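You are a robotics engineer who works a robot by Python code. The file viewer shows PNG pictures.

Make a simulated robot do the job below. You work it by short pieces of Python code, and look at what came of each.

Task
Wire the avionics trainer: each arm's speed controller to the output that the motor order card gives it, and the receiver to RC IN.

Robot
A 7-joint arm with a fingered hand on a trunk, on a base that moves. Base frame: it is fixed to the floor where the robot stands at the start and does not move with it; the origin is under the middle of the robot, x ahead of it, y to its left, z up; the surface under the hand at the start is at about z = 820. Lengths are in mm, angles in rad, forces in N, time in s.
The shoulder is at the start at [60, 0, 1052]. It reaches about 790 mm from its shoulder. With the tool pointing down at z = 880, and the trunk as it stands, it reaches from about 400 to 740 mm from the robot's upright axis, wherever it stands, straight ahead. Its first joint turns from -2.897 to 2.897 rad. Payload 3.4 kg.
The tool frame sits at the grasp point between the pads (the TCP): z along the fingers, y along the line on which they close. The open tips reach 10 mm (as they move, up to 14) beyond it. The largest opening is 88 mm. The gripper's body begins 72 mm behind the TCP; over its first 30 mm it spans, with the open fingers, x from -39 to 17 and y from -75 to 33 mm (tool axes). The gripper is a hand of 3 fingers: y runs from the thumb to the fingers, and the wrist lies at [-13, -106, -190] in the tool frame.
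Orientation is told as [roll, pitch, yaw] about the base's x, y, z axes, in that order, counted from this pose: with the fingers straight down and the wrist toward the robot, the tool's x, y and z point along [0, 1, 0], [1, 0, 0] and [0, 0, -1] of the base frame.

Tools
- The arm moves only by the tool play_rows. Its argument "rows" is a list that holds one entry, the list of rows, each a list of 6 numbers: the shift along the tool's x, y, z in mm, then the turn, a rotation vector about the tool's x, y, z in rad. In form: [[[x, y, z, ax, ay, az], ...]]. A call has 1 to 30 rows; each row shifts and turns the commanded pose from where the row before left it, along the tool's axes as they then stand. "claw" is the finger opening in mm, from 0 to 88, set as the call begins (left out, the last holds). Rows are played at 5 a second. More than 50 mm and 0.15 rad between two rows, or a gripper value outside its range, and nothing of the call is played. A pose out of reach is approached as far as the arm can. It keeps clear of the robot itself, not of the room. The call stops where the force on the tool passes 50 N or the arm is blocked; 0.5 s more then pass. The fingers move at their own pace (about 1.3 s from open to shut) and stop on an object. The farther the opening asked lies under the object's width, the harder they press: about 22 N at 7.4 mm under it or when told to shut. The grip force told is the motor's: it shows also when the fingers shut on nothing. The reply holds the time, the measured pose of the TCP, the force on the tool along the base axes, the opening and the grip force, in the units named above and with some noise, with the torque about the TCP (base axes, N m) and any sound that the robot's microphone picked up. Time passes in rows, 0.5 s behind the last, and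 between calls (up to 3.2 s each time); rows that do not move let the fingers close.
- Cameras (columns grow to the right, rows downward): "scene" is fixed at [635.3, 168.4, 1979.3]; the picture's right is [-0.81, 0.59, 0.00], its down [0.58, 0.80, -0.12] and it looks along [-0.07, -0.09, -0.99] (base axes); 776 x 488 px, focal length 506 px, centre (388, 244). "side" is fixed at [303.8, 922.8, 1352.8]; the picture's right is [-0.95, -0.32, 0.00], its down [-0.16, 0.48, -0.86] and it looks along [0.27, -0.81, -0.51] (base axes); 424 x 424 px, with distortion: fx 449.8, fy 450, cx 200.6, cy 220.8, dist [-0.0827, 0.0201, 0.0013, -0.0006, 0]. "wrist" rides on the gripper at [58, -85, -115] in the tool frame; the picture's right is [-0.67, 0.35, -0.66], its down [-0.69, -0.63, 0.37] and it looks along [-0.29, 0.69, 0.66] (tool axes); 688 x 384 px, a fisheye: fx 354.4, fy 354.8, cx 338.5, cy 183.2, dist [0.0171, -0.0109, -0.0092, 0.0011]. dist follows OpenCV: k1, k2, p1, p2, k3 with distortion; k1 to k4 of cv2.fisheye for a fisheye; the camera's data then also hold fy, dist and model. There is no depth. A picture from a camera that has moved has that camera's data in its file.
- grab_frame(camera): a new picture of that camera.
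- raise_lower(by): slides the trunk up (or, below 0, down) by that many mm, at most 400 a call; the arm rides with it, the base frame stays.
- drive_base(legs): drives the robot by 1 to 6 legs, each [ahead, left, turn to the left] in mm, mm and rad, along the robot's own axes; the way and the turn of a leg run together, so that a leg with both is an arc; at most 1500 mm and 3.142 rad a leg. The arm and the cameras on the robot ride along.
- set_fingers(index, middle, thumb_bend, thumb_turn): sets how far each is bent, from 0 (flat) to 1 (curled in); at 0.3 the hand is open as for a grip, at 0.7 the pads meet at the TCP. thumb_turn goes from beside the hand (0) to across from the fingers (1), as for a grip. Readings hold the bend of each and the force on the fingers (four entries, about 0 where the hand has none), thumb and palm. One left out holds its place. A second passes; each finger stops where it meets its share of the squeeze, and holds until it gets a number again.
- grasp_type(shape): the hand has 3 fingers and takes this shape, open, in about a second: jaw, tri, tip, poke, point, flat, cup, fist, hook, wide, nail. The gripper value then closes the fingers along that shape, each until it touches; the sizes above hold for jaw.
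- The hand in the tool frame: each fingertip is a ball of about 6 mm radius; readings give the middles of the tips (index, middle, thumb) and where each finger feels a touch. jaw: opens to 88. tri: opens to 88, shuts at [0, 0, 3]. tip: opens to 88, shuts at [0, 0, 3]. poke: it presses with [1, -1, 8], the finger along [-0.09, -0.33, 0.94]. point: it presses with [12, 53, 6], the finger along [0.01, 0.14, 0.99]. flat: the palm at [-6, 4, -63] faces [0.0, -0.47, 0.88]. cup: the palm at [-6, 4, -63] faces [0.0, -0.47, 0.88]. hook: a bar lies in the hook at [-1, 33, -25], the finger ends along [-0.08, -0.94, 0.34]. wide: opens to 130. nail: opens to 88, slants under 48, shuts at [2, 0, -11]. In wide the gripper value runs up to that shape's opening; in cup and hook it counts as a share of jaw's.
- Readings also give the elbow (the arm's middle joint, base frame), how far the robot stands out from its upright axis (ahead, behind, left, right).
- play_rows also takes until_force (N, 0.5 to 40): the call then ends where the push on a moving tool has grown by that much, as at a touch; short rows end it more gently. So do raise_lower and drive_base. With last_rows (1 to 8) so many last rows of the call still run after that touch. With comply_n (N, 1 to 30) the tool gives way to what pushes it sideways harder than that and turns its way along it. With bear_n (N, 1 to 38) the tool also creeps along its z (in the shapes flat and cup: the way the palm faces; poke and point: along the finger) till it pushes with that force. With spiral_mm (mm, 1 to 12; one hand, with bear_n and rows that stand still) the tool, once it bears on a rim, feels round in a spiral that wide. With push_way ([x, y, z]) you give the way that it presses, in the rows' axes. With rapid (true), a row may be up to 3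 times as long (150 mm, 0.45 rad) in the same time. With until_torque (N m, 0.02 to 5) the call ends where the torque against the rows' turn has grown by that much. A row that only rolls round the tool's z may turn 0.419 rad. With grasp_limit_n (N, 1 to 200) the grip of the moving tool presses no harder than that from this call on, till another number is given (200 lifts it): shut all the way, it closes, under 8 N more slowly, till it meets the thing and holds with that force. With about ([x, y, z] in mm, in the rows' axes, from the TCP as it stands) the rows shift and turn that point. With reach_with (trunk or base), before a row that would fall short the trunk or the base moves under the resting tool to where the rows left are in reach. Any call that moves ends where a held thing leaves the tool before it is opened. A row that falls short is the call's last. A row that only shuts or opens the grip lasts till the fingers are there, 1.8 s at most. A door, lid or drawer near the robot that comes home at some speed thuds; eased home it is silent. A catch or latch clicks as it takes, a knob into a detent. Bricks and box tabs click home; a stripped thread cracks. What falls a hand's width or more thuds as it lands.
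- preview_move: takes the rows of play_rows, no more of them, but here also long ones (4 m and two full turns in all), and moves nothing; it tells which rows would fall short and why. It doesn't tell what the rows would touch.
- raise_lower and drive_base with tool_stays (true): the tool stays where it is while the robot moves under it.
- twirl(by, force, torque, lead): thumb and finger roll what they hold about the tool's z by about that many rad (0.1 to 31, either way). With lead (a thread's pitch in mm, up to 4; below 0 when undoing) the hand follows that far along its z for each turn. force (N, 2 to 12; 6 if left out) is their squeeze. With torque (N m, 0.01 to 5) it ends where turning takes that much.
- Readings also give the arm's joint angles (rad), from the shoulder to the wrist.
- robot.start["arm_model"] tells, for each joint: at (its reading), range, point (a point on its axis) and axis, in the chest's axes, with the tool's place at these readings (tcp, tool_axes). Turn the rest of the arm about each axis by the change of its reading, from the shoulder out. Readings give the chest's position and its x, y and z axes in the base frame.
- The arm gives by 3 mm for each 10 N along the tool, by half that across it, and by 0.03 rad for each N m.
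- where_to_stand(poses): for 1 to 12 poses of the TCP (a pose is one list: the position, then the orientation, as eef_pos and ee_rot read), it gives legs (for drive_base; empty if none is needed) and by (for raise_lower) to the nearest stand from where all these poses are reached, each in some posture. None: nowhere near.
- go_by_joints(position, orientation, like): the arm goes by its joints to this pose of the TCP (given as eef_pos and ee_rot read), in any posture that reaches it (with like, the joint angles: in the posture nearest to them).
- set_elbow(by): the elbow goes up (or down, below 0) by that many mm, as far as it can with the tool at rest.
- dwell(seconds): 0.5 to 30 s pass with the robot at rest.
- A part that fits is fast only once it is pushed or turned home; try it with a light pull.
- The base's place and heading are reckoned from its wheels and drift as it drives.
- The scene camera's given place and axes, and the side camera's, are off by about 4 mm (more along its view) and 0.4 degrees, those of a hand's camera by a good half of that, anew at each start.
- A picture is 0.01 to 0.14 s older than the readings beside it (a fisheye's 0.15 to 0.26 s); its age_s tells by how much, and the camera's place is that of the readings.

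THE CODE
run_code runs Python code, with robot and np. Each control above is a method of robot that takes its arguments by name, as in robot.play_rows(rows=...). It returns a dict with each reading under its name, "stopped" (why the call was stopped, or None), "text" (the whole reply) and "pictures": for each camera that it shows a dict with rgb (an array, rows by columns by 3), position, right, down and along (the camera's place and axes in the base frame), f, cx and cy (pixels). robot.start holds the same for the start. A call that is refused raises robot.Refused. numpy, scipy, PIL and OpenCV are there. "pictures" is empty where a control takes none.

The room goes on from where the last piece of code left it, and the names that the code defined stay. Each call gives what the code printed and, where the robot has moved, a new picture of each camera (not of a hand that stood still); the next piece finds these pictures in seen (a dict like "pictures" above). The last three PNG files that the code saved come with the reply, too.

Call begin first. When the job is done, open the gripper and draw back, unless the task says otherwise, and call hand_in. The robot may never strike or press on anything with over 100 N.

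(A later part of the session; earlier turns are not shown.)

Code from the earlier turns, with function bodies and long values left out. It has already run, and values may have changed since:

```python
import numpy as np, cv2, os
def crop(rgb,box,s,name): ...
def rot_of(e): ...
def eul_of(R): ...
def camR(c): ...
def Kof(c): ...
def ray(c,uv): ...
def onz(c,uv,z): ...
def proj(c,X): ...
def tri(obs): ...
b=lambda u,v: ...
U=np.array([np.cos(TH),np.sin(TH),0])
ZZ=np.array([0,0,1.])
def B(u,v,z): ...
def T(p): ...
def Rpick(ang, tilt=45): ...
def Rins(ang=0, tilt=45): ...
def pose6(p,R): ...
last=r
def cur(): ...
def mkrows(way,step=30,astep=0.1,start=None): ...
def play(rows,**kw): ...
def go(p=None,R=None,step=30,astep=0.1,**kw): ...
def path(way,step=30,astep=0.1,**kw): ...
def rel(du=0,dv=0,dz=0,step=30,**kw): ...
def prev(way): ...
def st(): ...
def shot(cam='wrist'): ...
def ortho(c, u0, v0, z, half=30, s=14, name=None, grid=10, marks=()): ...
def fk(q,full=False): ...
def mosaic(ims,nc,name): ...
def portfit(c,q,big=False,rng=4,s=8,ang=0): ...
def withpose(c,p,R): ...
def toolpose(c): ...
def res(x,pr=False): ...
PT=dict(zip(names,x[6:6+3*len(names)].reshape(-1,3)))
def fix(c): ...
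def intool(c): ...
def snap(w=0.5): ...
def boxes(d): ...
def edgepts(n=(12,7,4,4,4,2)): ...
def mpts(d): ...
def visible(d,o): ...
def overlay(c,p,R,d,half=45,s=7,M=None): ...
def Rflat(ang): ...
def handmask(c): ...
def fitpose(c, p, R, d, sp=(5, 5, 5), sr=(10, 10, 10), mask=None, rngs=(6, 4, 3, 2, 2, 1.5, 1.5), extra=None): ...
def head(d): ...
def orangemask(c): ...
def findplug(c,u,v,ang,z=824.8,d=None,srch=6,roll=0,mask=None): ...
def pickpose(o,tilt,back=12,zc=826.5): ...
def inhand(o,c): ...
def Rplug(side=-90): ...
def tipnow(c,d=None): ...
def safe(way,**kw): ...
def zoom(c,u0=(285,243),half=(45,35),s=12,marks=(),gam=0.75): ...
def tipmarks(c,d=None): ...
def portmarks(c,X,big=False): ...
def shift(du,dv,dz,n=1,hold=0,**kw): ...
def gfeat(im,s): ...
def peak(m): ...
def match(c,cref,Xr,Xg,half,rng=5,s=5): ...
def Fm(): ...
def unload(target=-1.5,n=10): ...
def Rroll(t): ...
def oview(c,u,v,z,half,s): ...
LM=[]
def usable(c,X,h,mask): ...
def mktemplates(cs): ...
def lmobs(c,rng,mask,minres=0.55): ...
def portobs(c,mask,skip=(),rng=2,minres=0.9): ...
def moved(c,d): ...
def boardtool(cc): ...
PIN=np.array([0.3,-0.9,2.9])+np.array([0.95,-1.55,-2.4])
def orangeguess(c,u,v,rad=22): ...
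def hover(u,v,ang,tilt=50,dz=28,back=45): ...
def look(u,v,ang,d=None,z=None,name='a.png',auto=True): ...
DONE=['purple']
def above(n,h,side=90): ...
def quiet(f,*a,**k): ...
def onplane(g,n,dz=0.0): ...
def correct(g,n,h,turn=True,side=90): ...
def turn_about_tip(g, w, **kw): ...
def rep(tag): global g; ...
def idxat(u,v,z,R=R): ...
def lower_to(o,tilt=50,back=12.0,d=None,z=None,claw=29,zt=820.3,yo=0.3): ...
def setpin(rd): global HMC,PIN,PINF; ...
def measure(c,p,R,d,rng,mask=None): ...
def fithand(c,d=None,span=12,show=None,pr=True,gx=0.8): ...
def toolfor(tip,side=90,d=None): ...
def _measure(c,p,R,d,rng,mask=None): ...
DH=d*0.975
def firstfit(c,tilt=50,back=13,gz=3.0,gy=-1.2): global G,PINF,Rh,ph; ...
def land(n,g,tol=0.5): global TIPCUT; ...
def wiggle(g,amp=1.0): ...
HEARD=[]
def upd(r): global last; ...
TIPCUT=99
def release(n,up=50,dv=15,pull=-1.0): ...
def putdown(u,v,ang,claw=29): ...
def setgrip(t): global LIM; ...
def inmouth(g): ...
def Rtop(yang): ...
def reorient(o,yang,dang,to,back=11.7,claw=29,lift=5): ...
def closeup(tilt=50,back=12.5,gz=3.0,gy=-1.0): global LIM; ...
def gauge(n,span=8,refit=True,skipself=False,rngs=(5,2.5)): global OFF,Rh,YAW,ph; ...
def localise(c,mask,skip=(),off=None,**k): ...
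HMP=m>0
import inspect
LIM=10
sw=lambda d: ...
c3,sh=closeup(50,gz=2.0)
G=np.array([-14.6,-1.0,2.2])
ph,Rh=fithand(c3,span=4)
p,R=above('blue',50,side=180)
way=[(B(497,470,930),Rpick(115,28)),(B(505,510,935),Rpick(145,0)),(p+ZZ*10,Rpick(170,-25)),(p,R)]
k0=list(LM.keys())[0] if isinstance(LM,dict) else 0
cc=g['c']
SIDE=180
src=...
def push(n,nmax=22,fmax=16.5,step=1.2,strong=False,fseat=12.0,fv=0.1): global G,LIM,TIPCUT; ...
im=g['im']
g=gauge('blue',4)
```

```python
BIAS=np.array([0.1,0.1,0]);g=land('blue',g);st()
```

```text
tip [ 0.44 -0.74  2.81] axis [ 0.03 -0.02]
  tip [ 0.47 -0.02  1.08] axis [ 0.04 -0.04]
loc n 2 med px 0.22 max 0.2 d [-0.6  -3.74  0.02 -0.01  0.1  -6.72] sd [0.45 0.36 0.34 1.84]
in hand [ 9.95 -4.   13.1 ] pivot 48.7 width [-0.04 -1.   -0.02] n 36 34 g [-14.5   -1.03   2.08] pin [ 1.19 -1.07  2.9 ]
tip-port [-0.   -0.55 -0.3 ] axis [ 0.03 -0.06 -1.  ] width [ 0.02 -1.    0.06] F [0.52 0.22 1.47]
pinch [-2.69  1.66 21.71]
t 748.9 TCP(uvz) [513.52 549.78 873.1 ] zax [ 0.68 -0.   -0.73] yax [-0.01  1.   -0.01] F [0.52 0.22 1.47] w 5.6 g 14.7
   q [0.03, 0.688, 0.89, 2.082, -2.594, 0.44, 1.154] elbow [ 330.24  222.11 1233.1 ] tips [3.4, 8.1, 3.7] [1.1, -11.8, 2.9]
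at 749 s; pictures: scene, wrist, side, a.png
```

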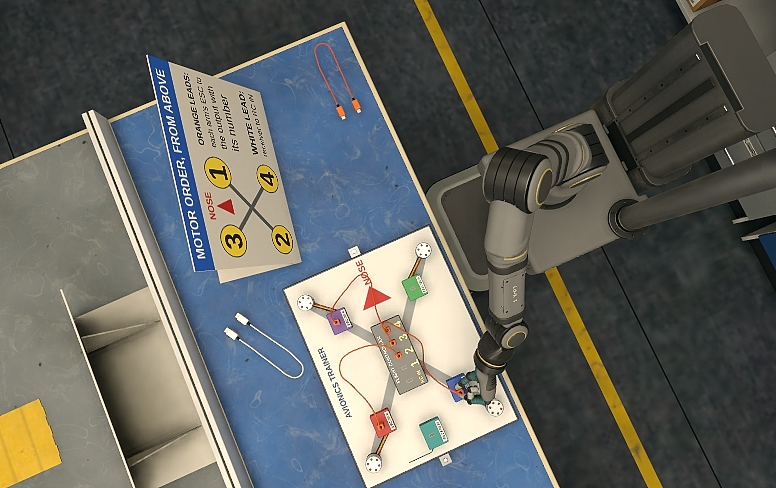

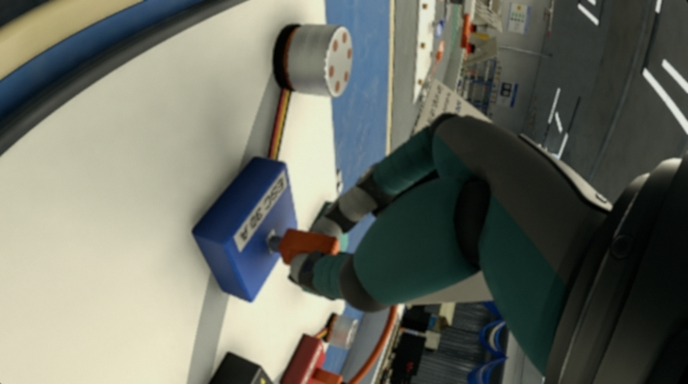

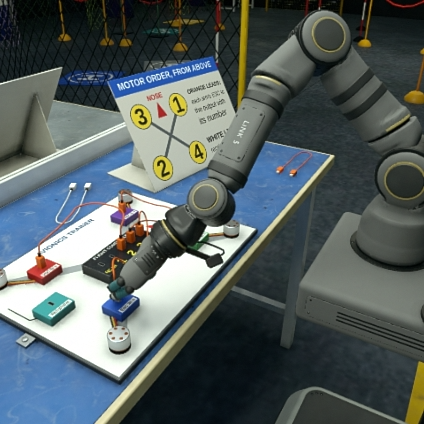

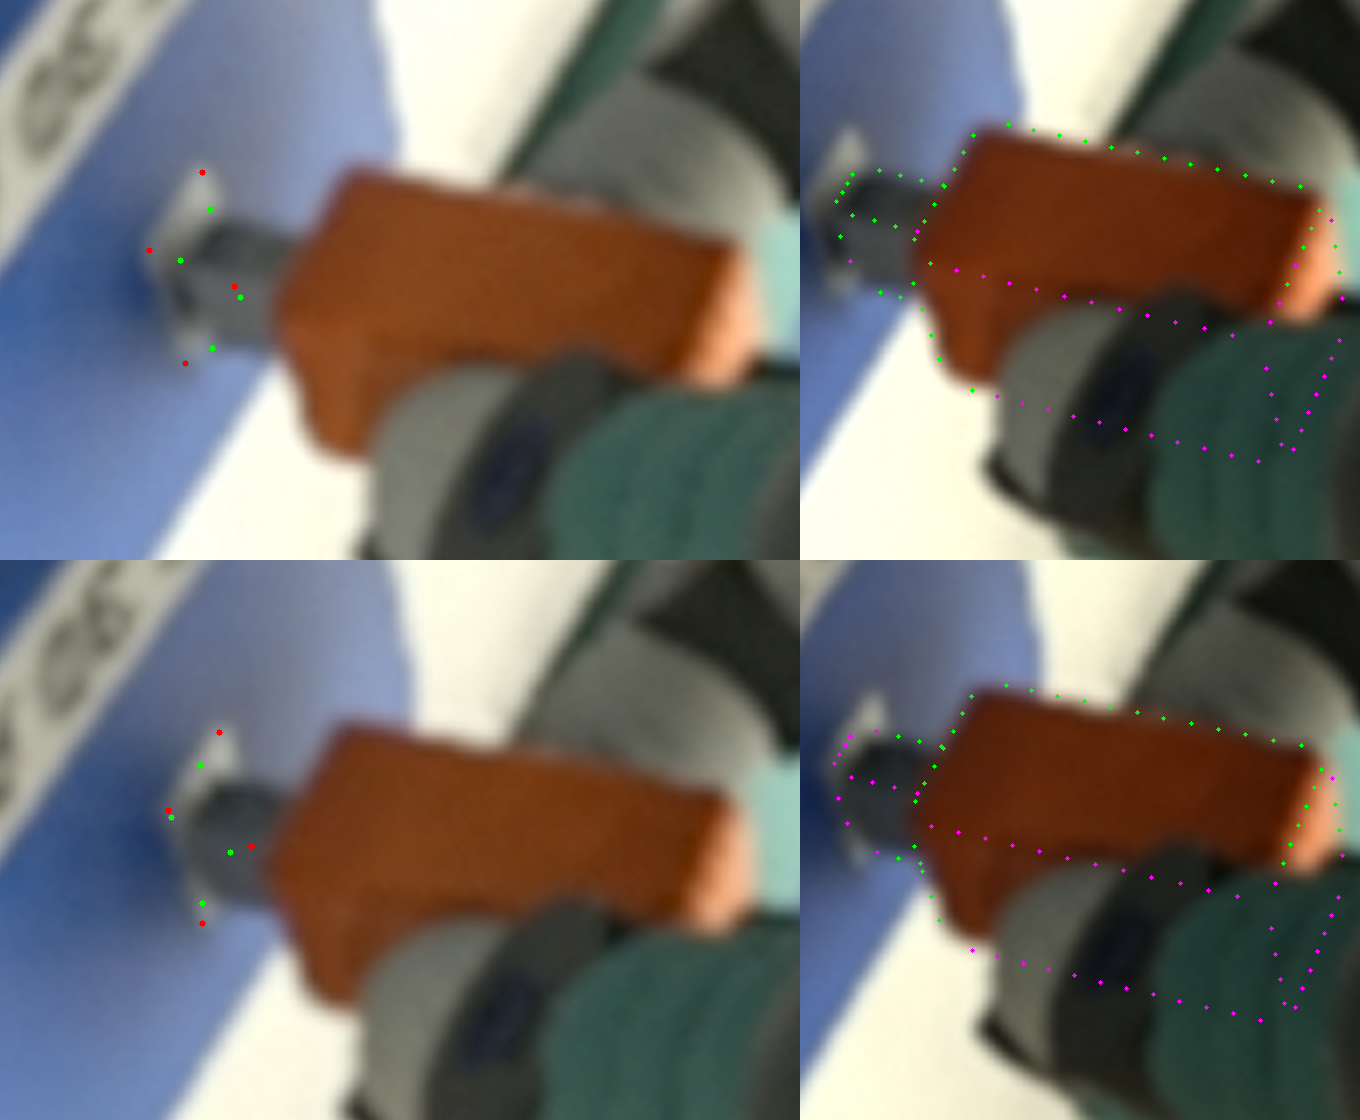

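```python
shift(0.5,-0.9,0,n=2);ok=push('blue');print(ok);st()
```

```text
0 F [-0.87 -0.48  1.6 ] tip [ 0.01 -0.38 -0.56] axis [-0.06 -0.03] gx -14.4 grip 9.9 
1 F [-0.39 -0.75  2.88] tip [-0.5  -0.57 -0.45] axis [-0.05 -0.02] gx -14.2 grip 22.0 
2 F [0.22 2.24 5.36] tip [-0.83 -0.62 -1.22] axis [ 0.03 -0.04] gx -13.6 grip 11.2 
  rocked [0.5  0.8  3.58]
3 F [0.34 1.48 5.14] tip [-2.01 -1.5  -1.86] axis [ 0.01 -0.04] gx -13.5 grip 11.0 
  rocked [0.34 1.53 5.66]
4 F [-0.14  2.22  7.18] tip [-1.91 -1.44 -2.77] axis [-0.   -0.01] gx -13.2 grip 11.0 
5 F [-0.7  -1.62  6.67] tip [-1.35 -1.01 -3.25] axis [-0.06  0.02] gx -13.2 grip 17.8 
6 F [-0.6  -0.45  7.51] tip [-1.59 -1.17 -3.18] axis [-0.04  0.01] gx -13.0 grip 18.1 
7 F [-0.4   0.4   9.03] tip [-1.36 -0.94 -3.45] axis [-0.04  0.01] gx -12.8 grip 18.3 
8 F [-1.67 -0.31  7.54] tip [-1.31 -0.86 -4.98] axis [-0.03 -0.  ] gx -12.9 grip 18.3 
9 F [-1.51 -0.76  8.01] tip [-1.57 -1.11 -5.86] axis [-0.05 -0.01] gx -13.0 grip 18.3 [(775.1, 'snap')]
10 F [-1.34  0.44  8.18] tip [-1.19 -0.84 -6.74] axis [-0.01 -0.01] gx -13.1 grip 18.1 [(775.1, 'snap')]
11 F [-0.78  0.6   9.91] tip [-1.4  -0.9  -6.66] axis [-0.02 -0.01] gx -12.9 grip 17.5 [(775.1, 'snap')]
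12 F [-1.17 -0.14 13.15] tip [-1.27 -0.74 -6.74] axis [-0.02 -0.01] gx -12.6 grip 17.9 [(775.1, 'snap')]
True
t 780.9 TCP(uvz) [513.38 546.58 863.6 ] zax [ 0.68  0.   -0.73] yax [-0.01  1.   -0.  ] F [-1.41  0.47 12.79] w 6.0 g 17.7
   q [0.075, 0.756, 0.934, 2.086, -2.615, 0.478, 1.108] elbow [ 342.55  209.4  1220.3 ] tips [1.0, 7.4, 3.0] [0.9, -10.6, 2.2]
at 781 s; pictures: scene, wrist, side, c.png
```

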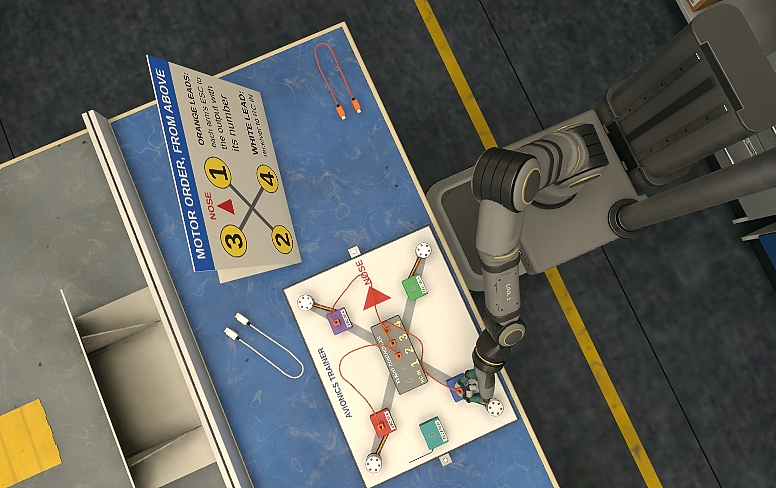

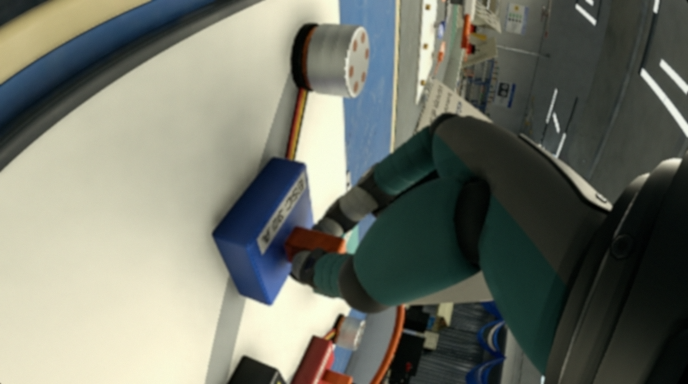

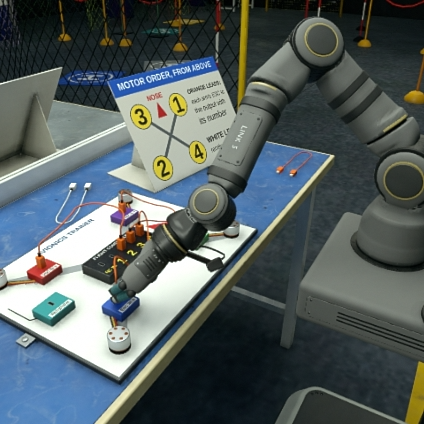

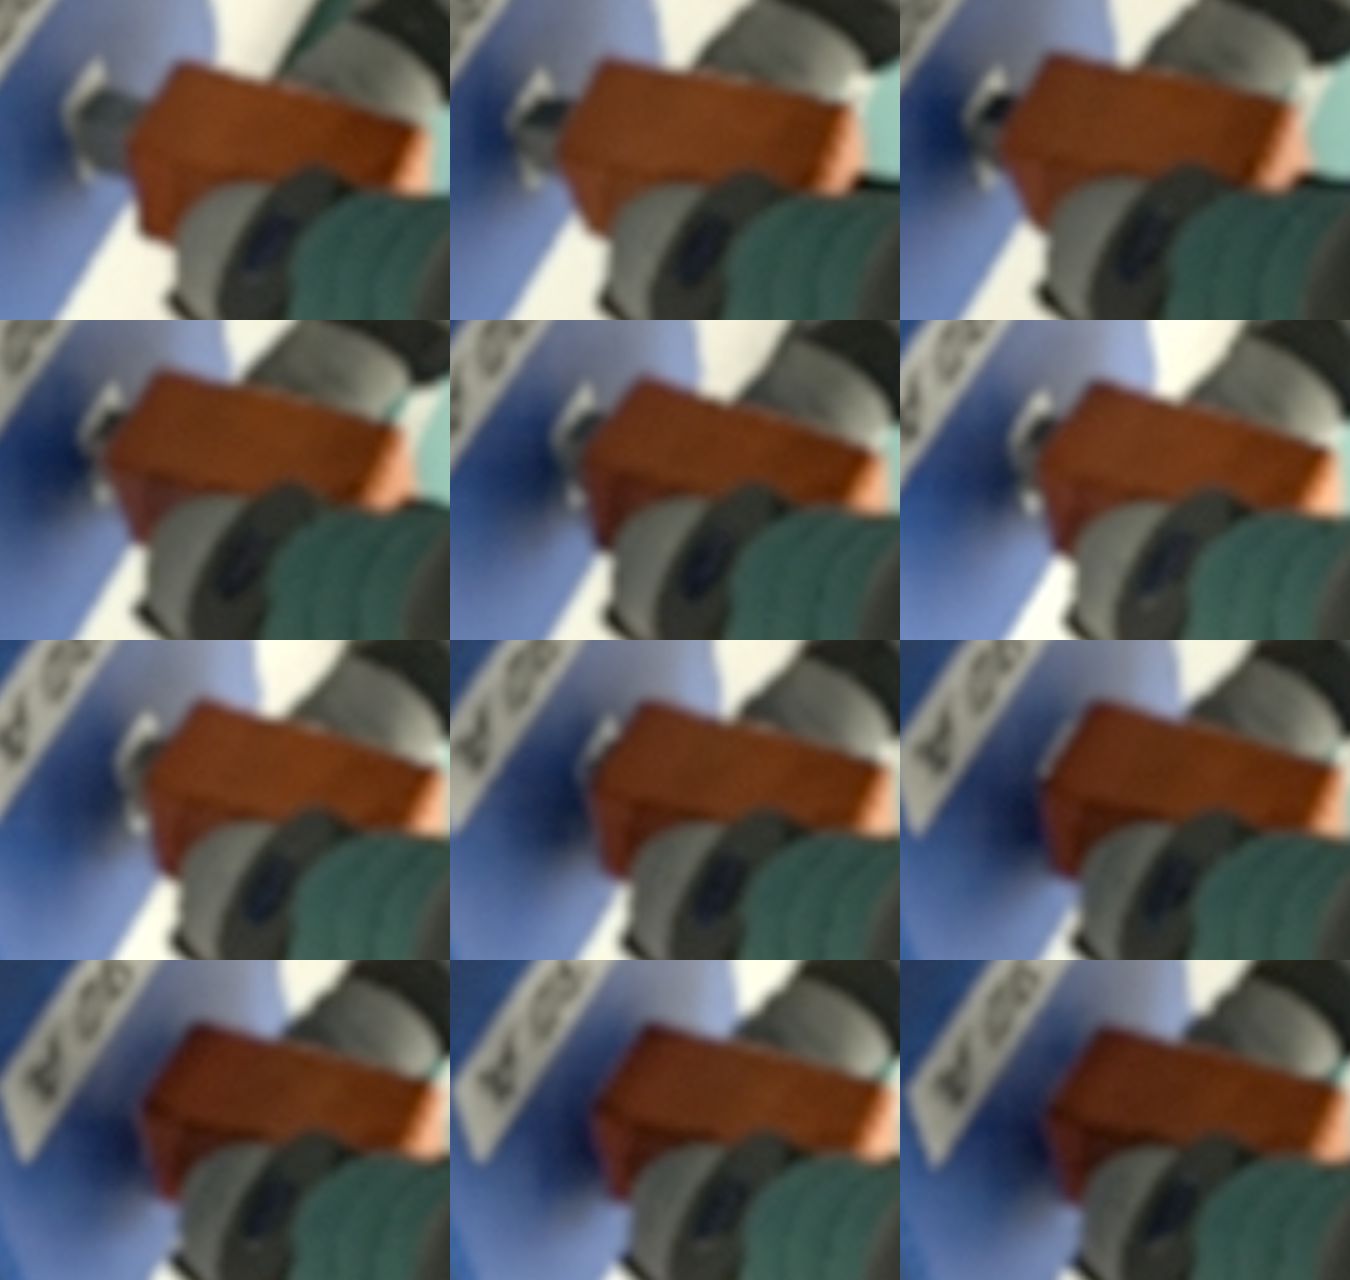

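```python
release('blue',up=70,dv=0);LIM=10;st()
s=shot('scene');crop(s['rgb'],(270,200,550,488),4,'a.png');s2=shot('side');crop(s2['rgb'],(0,130,300,400),4,'c.png')
```

```text
pull [-1.11  0.39 -0.53]
t 788.1 TCP(uvz) [503.43 548.15 877.8 ] zax [ 0.68  0.   -0.74] yax [-0.01  1.   -0.01] F [-0.14  0.27 -0.26] w 27.1 g 0.1
   q [0.077, 0.686, 0.953, 2.112, -2.546, 0.457, 1.105] elbow [ 326.23  213.08 1232.7 ] tips [-0.1, 19.9, 4.6] [0.3, -20.9, 3.2]
t 790.5 TCP(uvz) [489.04 548.05 960.9 ] zax [ 0.68  0.   -0.74] yax [-0.01  1.   -0.01] F [-0.79  0.85  0.2 ] w 27.1 g 0.1
   q [0.094, 0.328, 0.983, 2.138, -2.229, 0.225, 1.037] elbow [ 248.8   219.52 1291.5 ] tips [-0.1, 19.9, 4.6] [0.3, -20.9, 3.2]
at 790 s; pictures: scene, wrist, side, b.png, a.png, c.png
```

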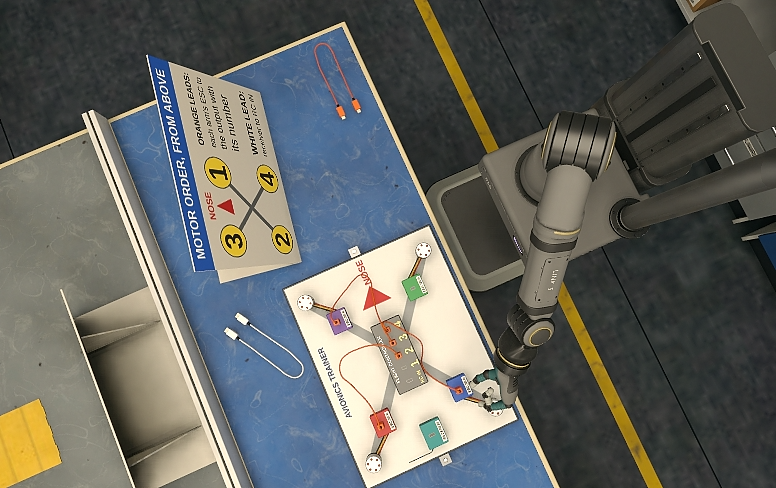

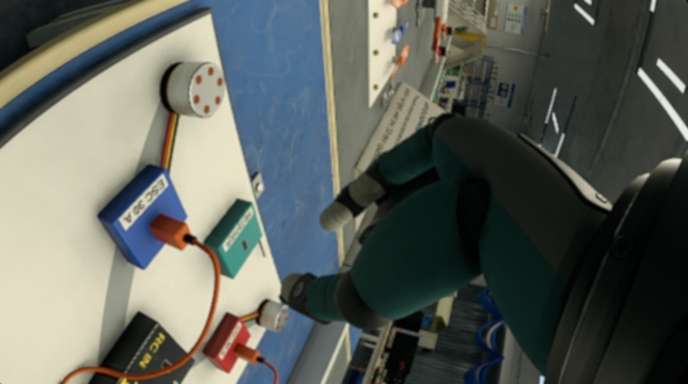

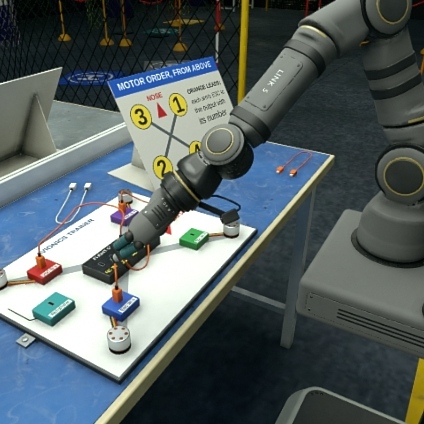

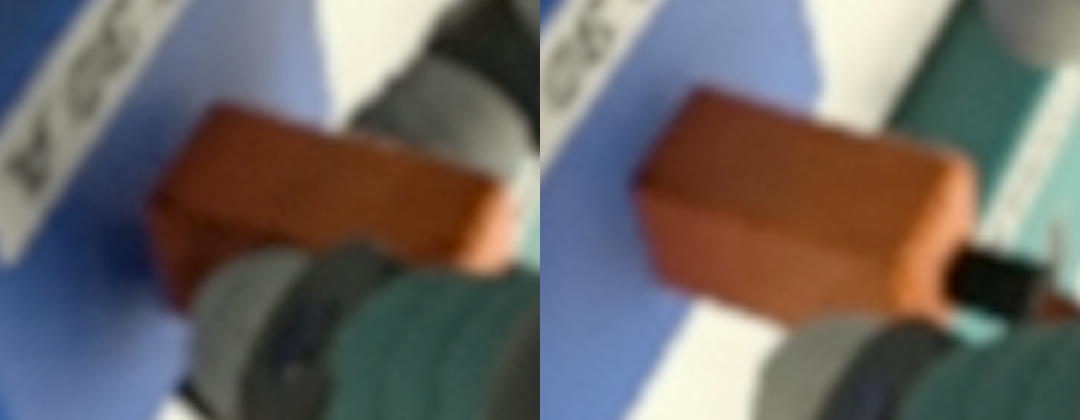

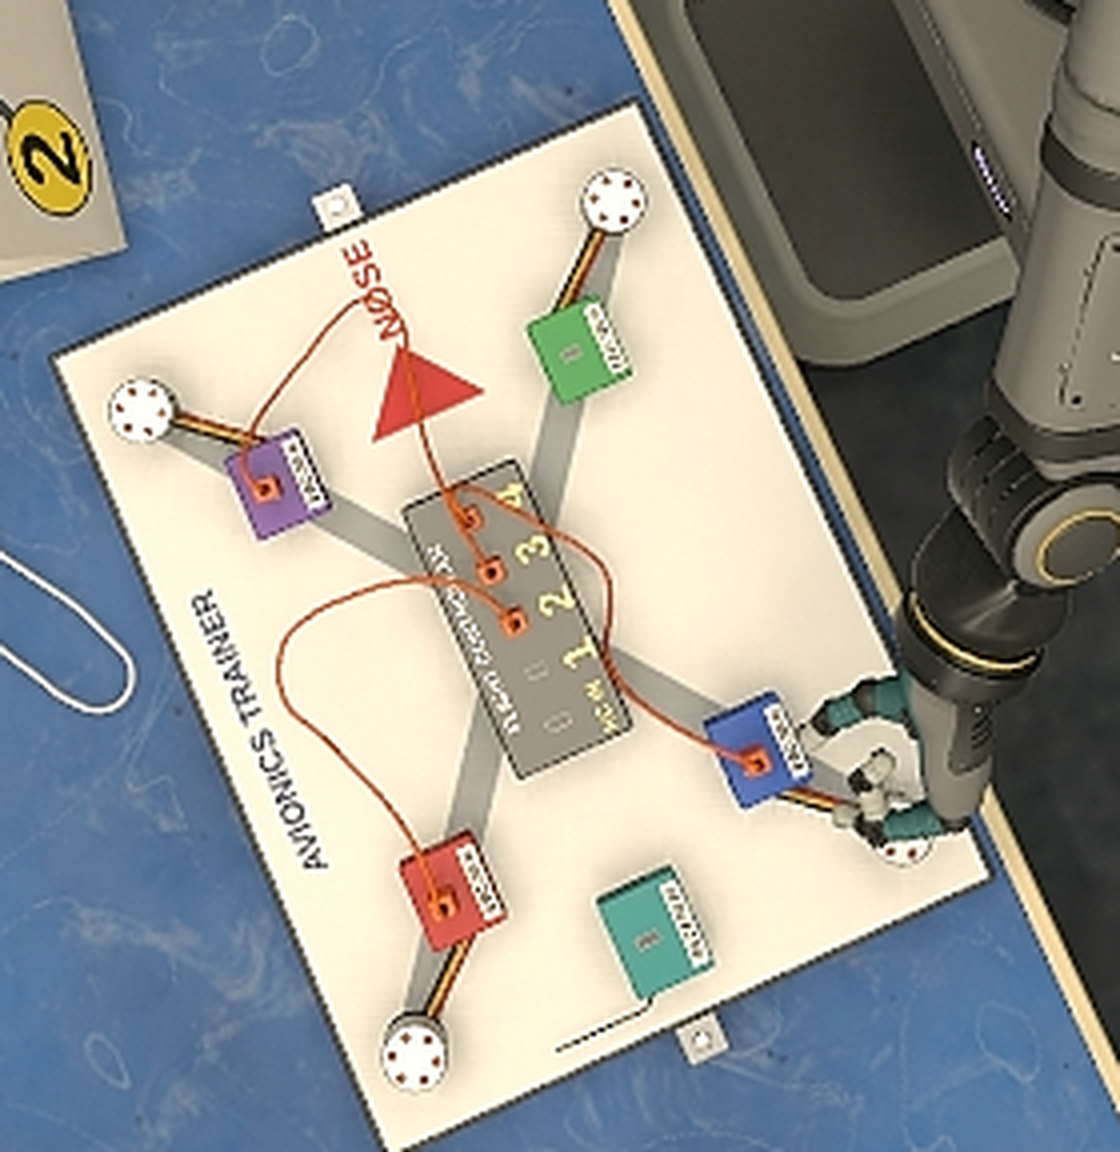

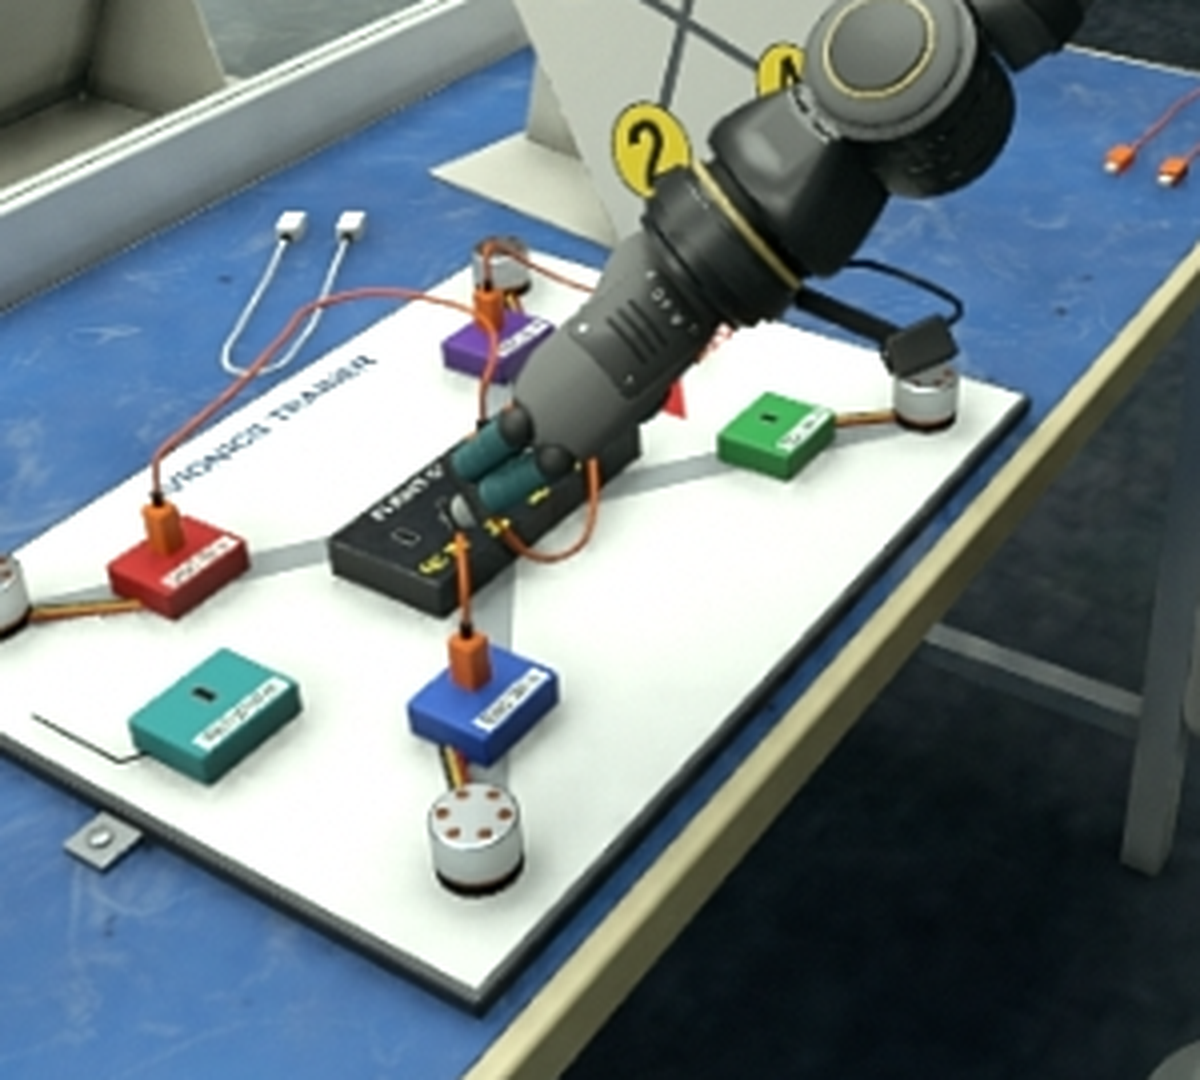

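```python
DD=DH;SIDE=90;BIAS=np.array([0.15,-0.15,0])
way=[(B(480,520,1010),Rpick(160,-20)),(B(480,400,1020),Rpick(120,0)),(B(490,200,1000),Rroll(20)),(B(495,90,960),Rroll(40))]
print(prev(way));r=safe(way,step=30,astep=0.12);st()
print({k:last[k] for k in last if 'base' in k or 'chest' in k})
```

```text
every row is in reach
fingertips at the last pose, as now bent (base frame): [[523.0, -18.0, 959.0], [493.0, -46.0, 988.0], [483.0, -10.0, 960.0]]
t 796.6 TCP(uvz) [496.45  90.9  960.9 ] zax [ 0.    0.64 -0.77] yax [ 1. -0.  0.] F [-0.33 -0.38  0.4 ] w 27.1 g 0.0
   q [1.986, 1.265, 1.593, 2.11, -0.595, 0.742, 0.003] elbow [  78.39  -42.22 1133.  ] tips [-0.1, 19.9, 4.6] [0.3, -20.9, 3.2]
{'chest position': [124.2, 175.3, 1052.6], 'chest axes': [[0.98, -0.199, 0.0007], [0.199, 0.98, 0.0001], [-0.0007, 0.0, 1.0]]}
at 797 s; pictures: scene, wrist, side
```

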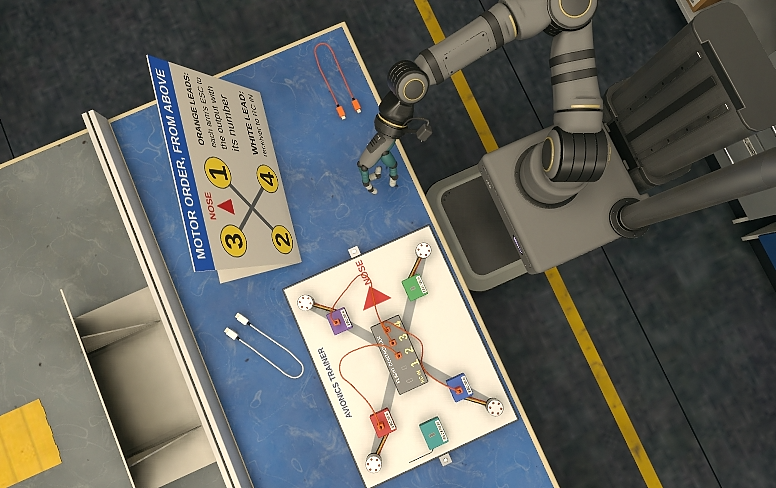

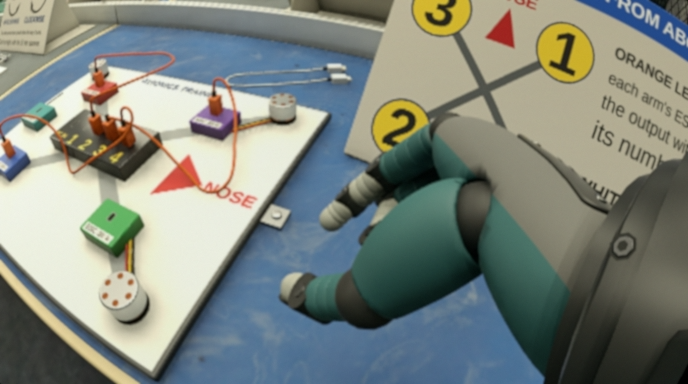

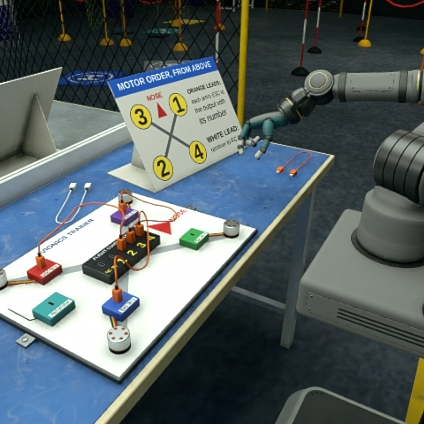

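```python
r=upd(robot.drive_base(legs=[[0,-260,0]]));print(r['stopped'],T(last['chest position']));st()
safe([hover(501,-138,88,dz=35,back=50)],step=20);c,o=look(501,-138,88);st()
```

```text
None [  85.93  -64.24 1052.9 ]
t 798.5 TCP(uvz) [ 496.49 -171.42  961.2 ] zax [ 0.01  0.64 -0.77] yax [ 1. -0.  0.] F [ 0.12 -0.59 -0.2 ] w 27.1 g 0.1
   q [1.988, 1.267, 1.595, 2.112, -0.593, 0.742, 0.003] elbow [  80.31 -304.25 1128.6 ] tips [-0.1, 19.9, 4.6] [0.3, -20.9, 3.2]
plug front [ 503.29 -132.02  825.19] head 90.8 74 73
t 800.8 TCP(uvz) [ 498.85 -189.73  859.1 ] zax [ 0.03  0.77 -0.64] yax [ 1.   -0.04 -0.  ] F [-0.05  0.06  0.33] w 27.1 g 0.1
   q [1.932, 1.538, 1.311, 1.972, -0.616, 0.709, -0.209] elbow [  87.49 -318.78 1051.8 ] tips [-0.1, 19.9, 4.6] [0.3, -20.9, 3.2]
at 801 s; pictures: scene, wrist, side, a.png
```

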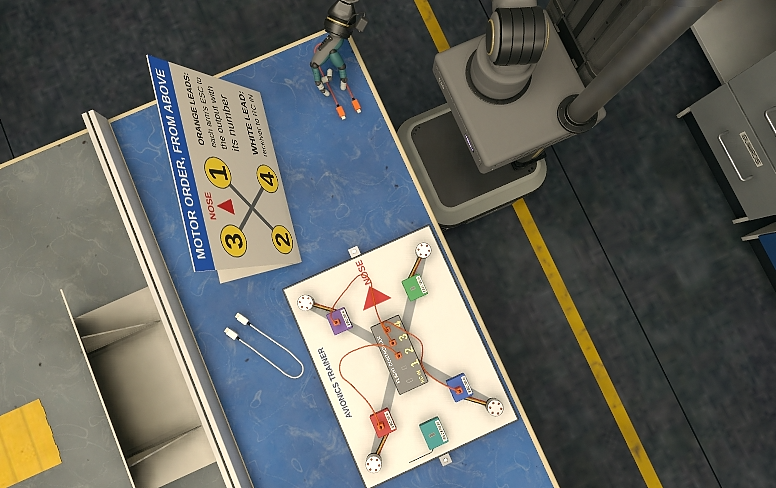

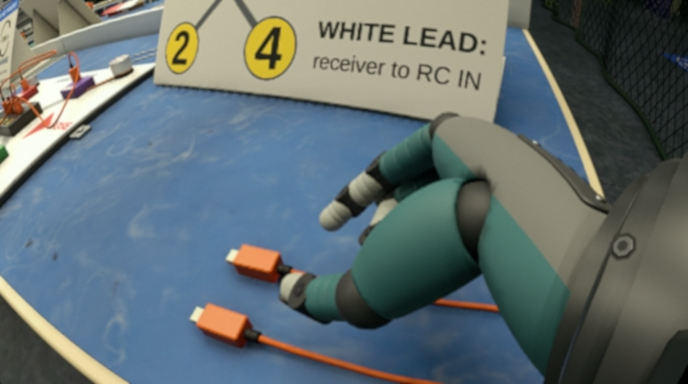

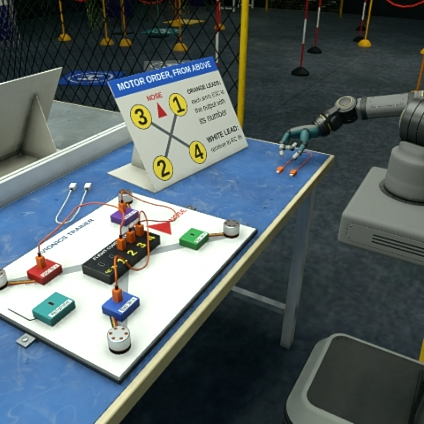

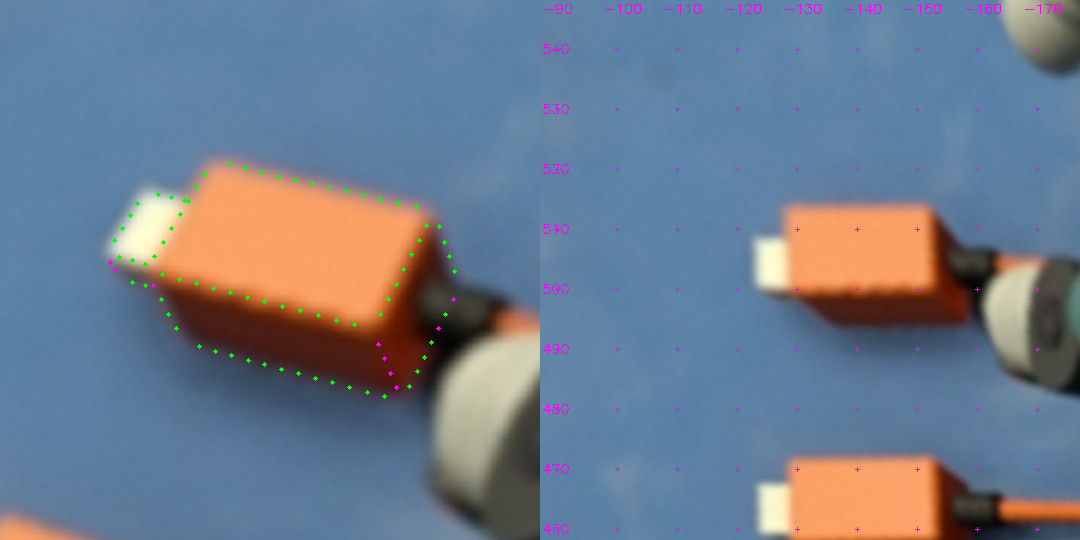

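```python
quiet(lambda:upd(robot.set_elbow(by=170)))
c,o=lower_to(o,tilt=50,back=12.5,yo=0.5)
c3,sh=closeup(50);mosaic(sh,1,'a.png')
```

```text
plug front [ 502.41 -134.36  825.19] head 90.3 42 36
residual [-0.01 -4.19 -7.48]
STOPPED: stopped in row 11: the force on the tool changed by as much as was ask
t 808.8 TCP(uvz) [ 504.21 -148.11  829.  ] zax [-0.01  0.76 -0.64] yax [1.   0.02 0.  ] F [0.39 0.52 1.25] w 28.6 g 0.1
   q [1.328, 0.887, 0.602, 2.012, 0.93, 0.733, -1.414] elbow [ 219.69 -272.68 1196.7 ] tips [0.2, 21.6, 3.6] [0.8, -21.3, 2.3]
touch [None, None, [-3.6, -23.6, 7.1]] [0.0, 0.0, 0.0, 0.1, 1.7, 0.0]
limit 22.0 grip 10.0
t 814.2 TCP(uvz) [ 504.49 -149.89  842.4 ] zax [-0.01  0.76 -0.64] yax [1.   0.02 0.  ] F [0.03 0.22 0.  ] w 6.9 g 10.2
   q [1.335, 0.843, 0.613, 2.025, 0.93, 0.752, -1.388] elbow [ 215.82 -268.39 1206.2 ] tips [1.3, 9.2, 4.3] [1.6, -11.8, 2.1]
touch [[1.1, 6.2, 5.3], None, [2.0, -8.8, 2.6]]
in hand [ 8.17 -3.5  13.05] pivot 50.0 width [-0. -1. -0.] n 47 45 g [-12.5   -0.84   2.85] pin [ 1.52 -1.3   3.69]
at 814 s; pictures: scene, wrist, side, a.png
```

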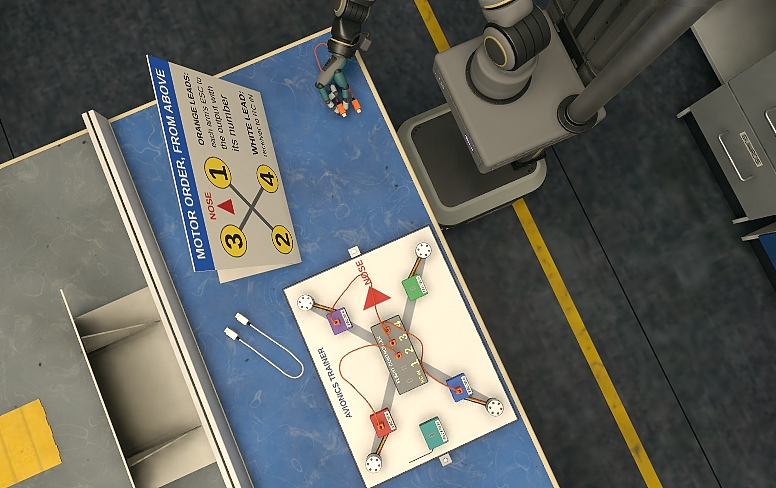

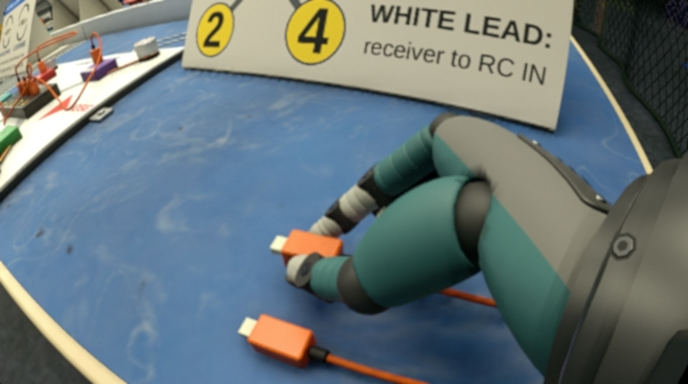

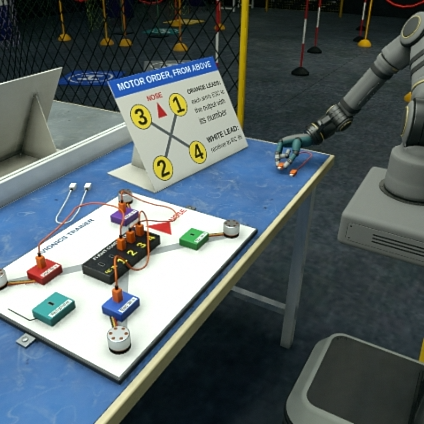

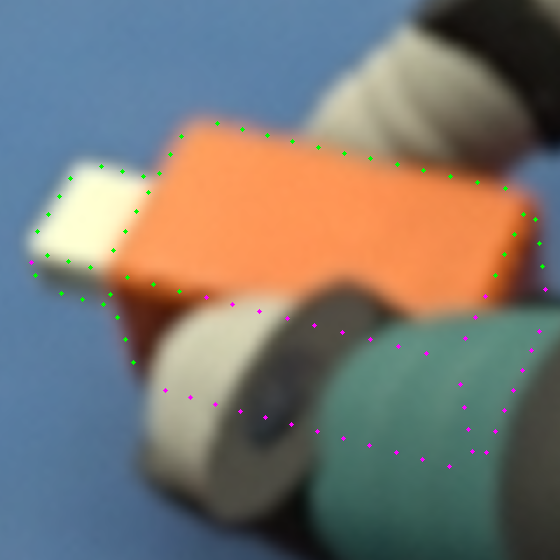

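```python
safe([(B(525,-120,915),Rroll(40))],step=10)
r=upd(robot.drive_base(legs=[[0,290,0]],until_force=8));print(r['stopped'],T(last['chest position']));st()
OFF=np.array([0.,-2,0]);YAW=-4
p,R=above('green',50)
way=[(B(525,220,935),Rroll(15)),(B(520,270,935),Rroll(-15)),(p,R)]
print(prev(way+[above('green',-8)]))
s=shot('scene');crop(s['rgb'],(260,30,500,330),4,'a.png')
```

```text
None [  86.56  229.1  1051.3 ]
t 822.7 TCP(uvz) [523.46 170.15 913.7 ] zax [ 0.    0.64 -0.76] yax [ 1.   -0.01 -0.  ] F [-0.08  0.39 -0.1 ] w 6.2 g 9.5
   q [1.318, 0.476, 0.764, 2.168, 1.033, 0.665, -1.255] elbow [ 204.49   98.98 1274.1 ] tips [1.3, 9.2, 4.3] [1.7, -11.7, 2.2]
every row is in reach
fingertips at the last pose, as now bent (base frame): [[579.0, 186.0, 861.0], [574.0, 216.0, 907.0], [559.0, 191.0, 862.0]]
at 823 s; pictures: scene, wrist, side, a.png
```

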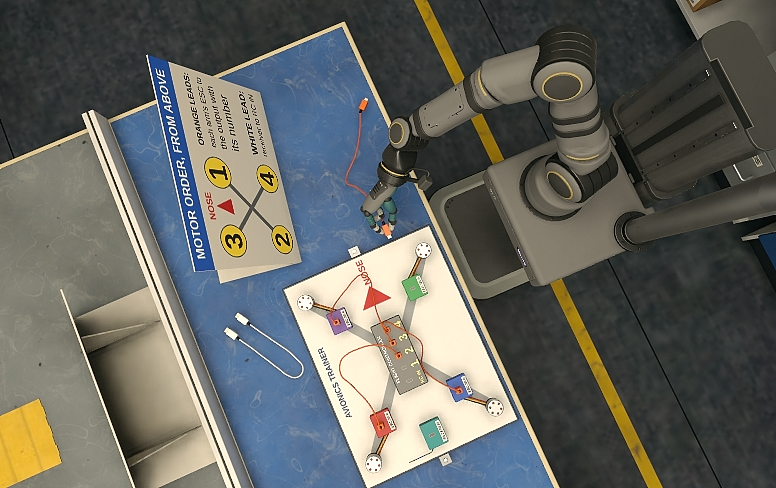

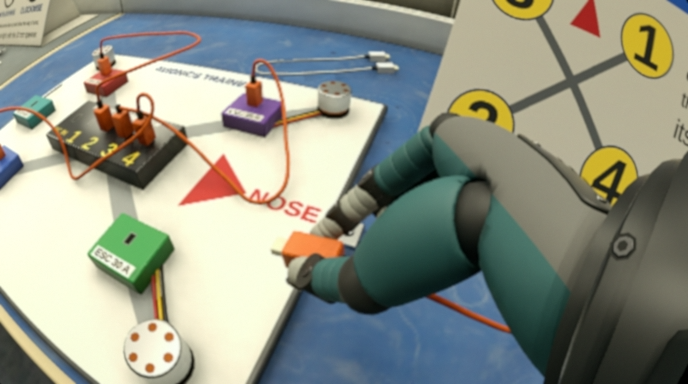

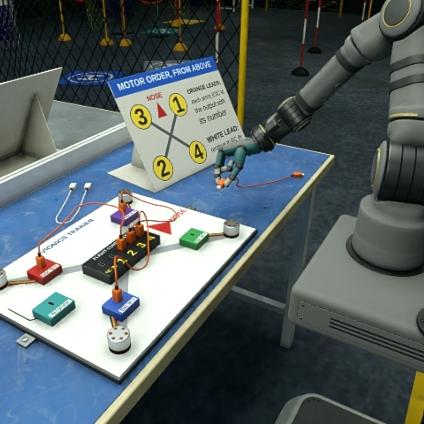

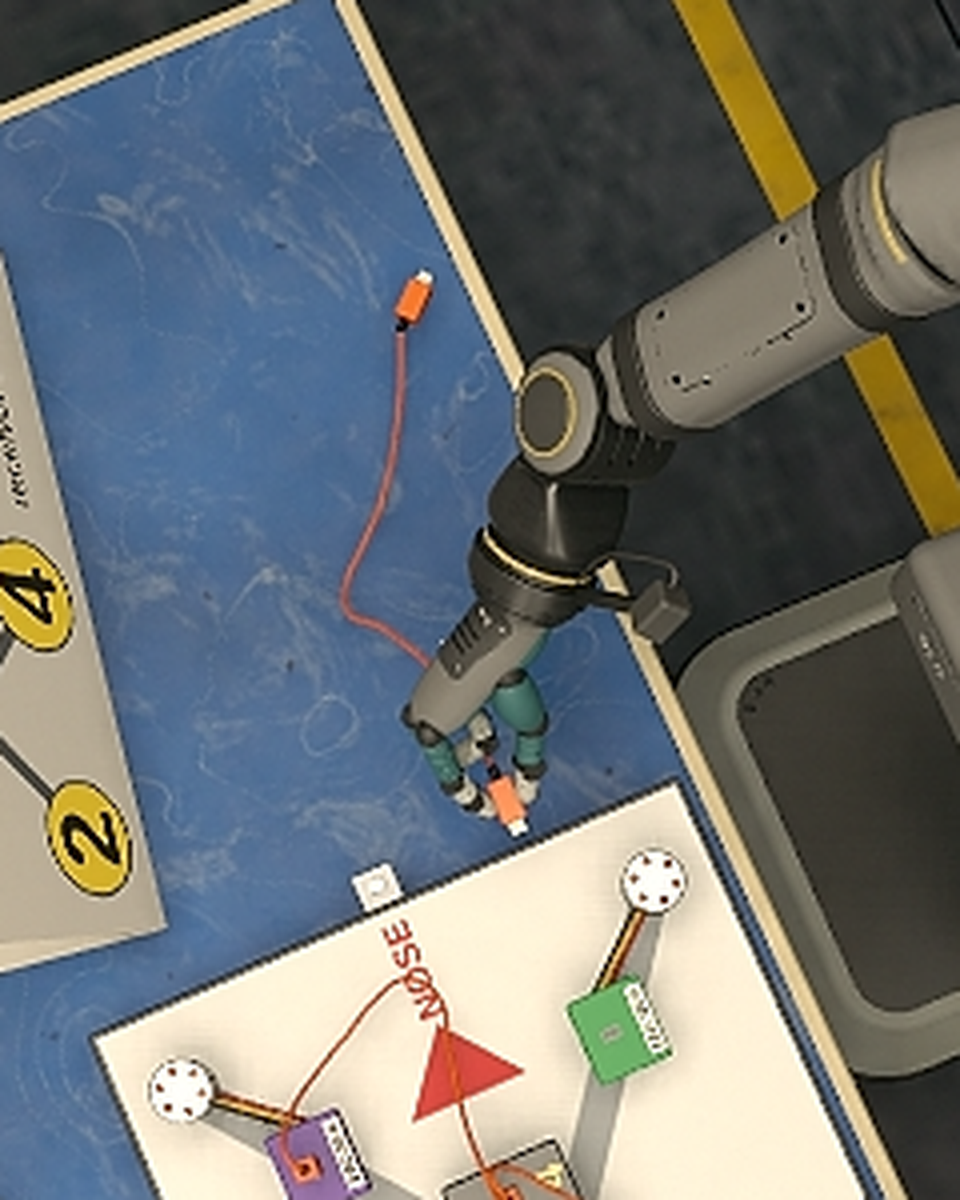

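```python
way=[(B(580,215,935),Rroll(25)),(B(560,280,940),Rroll(0)),(p+ZZ*10+U*10,Rroll(-25)),(p,R)]
r=safe(way,step=10,astep=0.08,until_force=4);st()
g=gauge('green',rngs=(14,5,2.5));mosaic([g['im']],1,'a.png')
```

```text
t 832.4 TCP(uvz) [517.73 304.39 922.6 ] zax [ 0.   -0.64 -0.77] yax [ 1. -0.  0.] F [ 0.2  -0.47  0.  ] w 6.2 g 10.2
   q [-0.375, 0.271, 0.258, 2.19, -1.321, 0.988, 1.34] elbow [ 240.39  269.67 1292.4 ] tips [1.3, 9.2, 4.3] [1.7, -11.7, 2.2]
loc n 6 med px 0.09 max 0.6 d [  1.66  -7.29   0.34   0.47  -0.63 -11.67] sd [0.21 0.24 0.24 1.06]
in hand [ 8.26 -3.62 13.05] pivot 48.3 width [ 0.02 -1.    0.  ] n 43 39 g [-12.64  -1.12   3.11] pin [ 1.34 -1.33  3.58]
tip-port [-1.03 -6.75 50.04] axis [ 0.02  0.03 -1.  ] width [-1.    0.03 -0.02] F [-0.13 -0.08 -0.33]
at 833 s; pictures: scene, wrist, side, a.png
```

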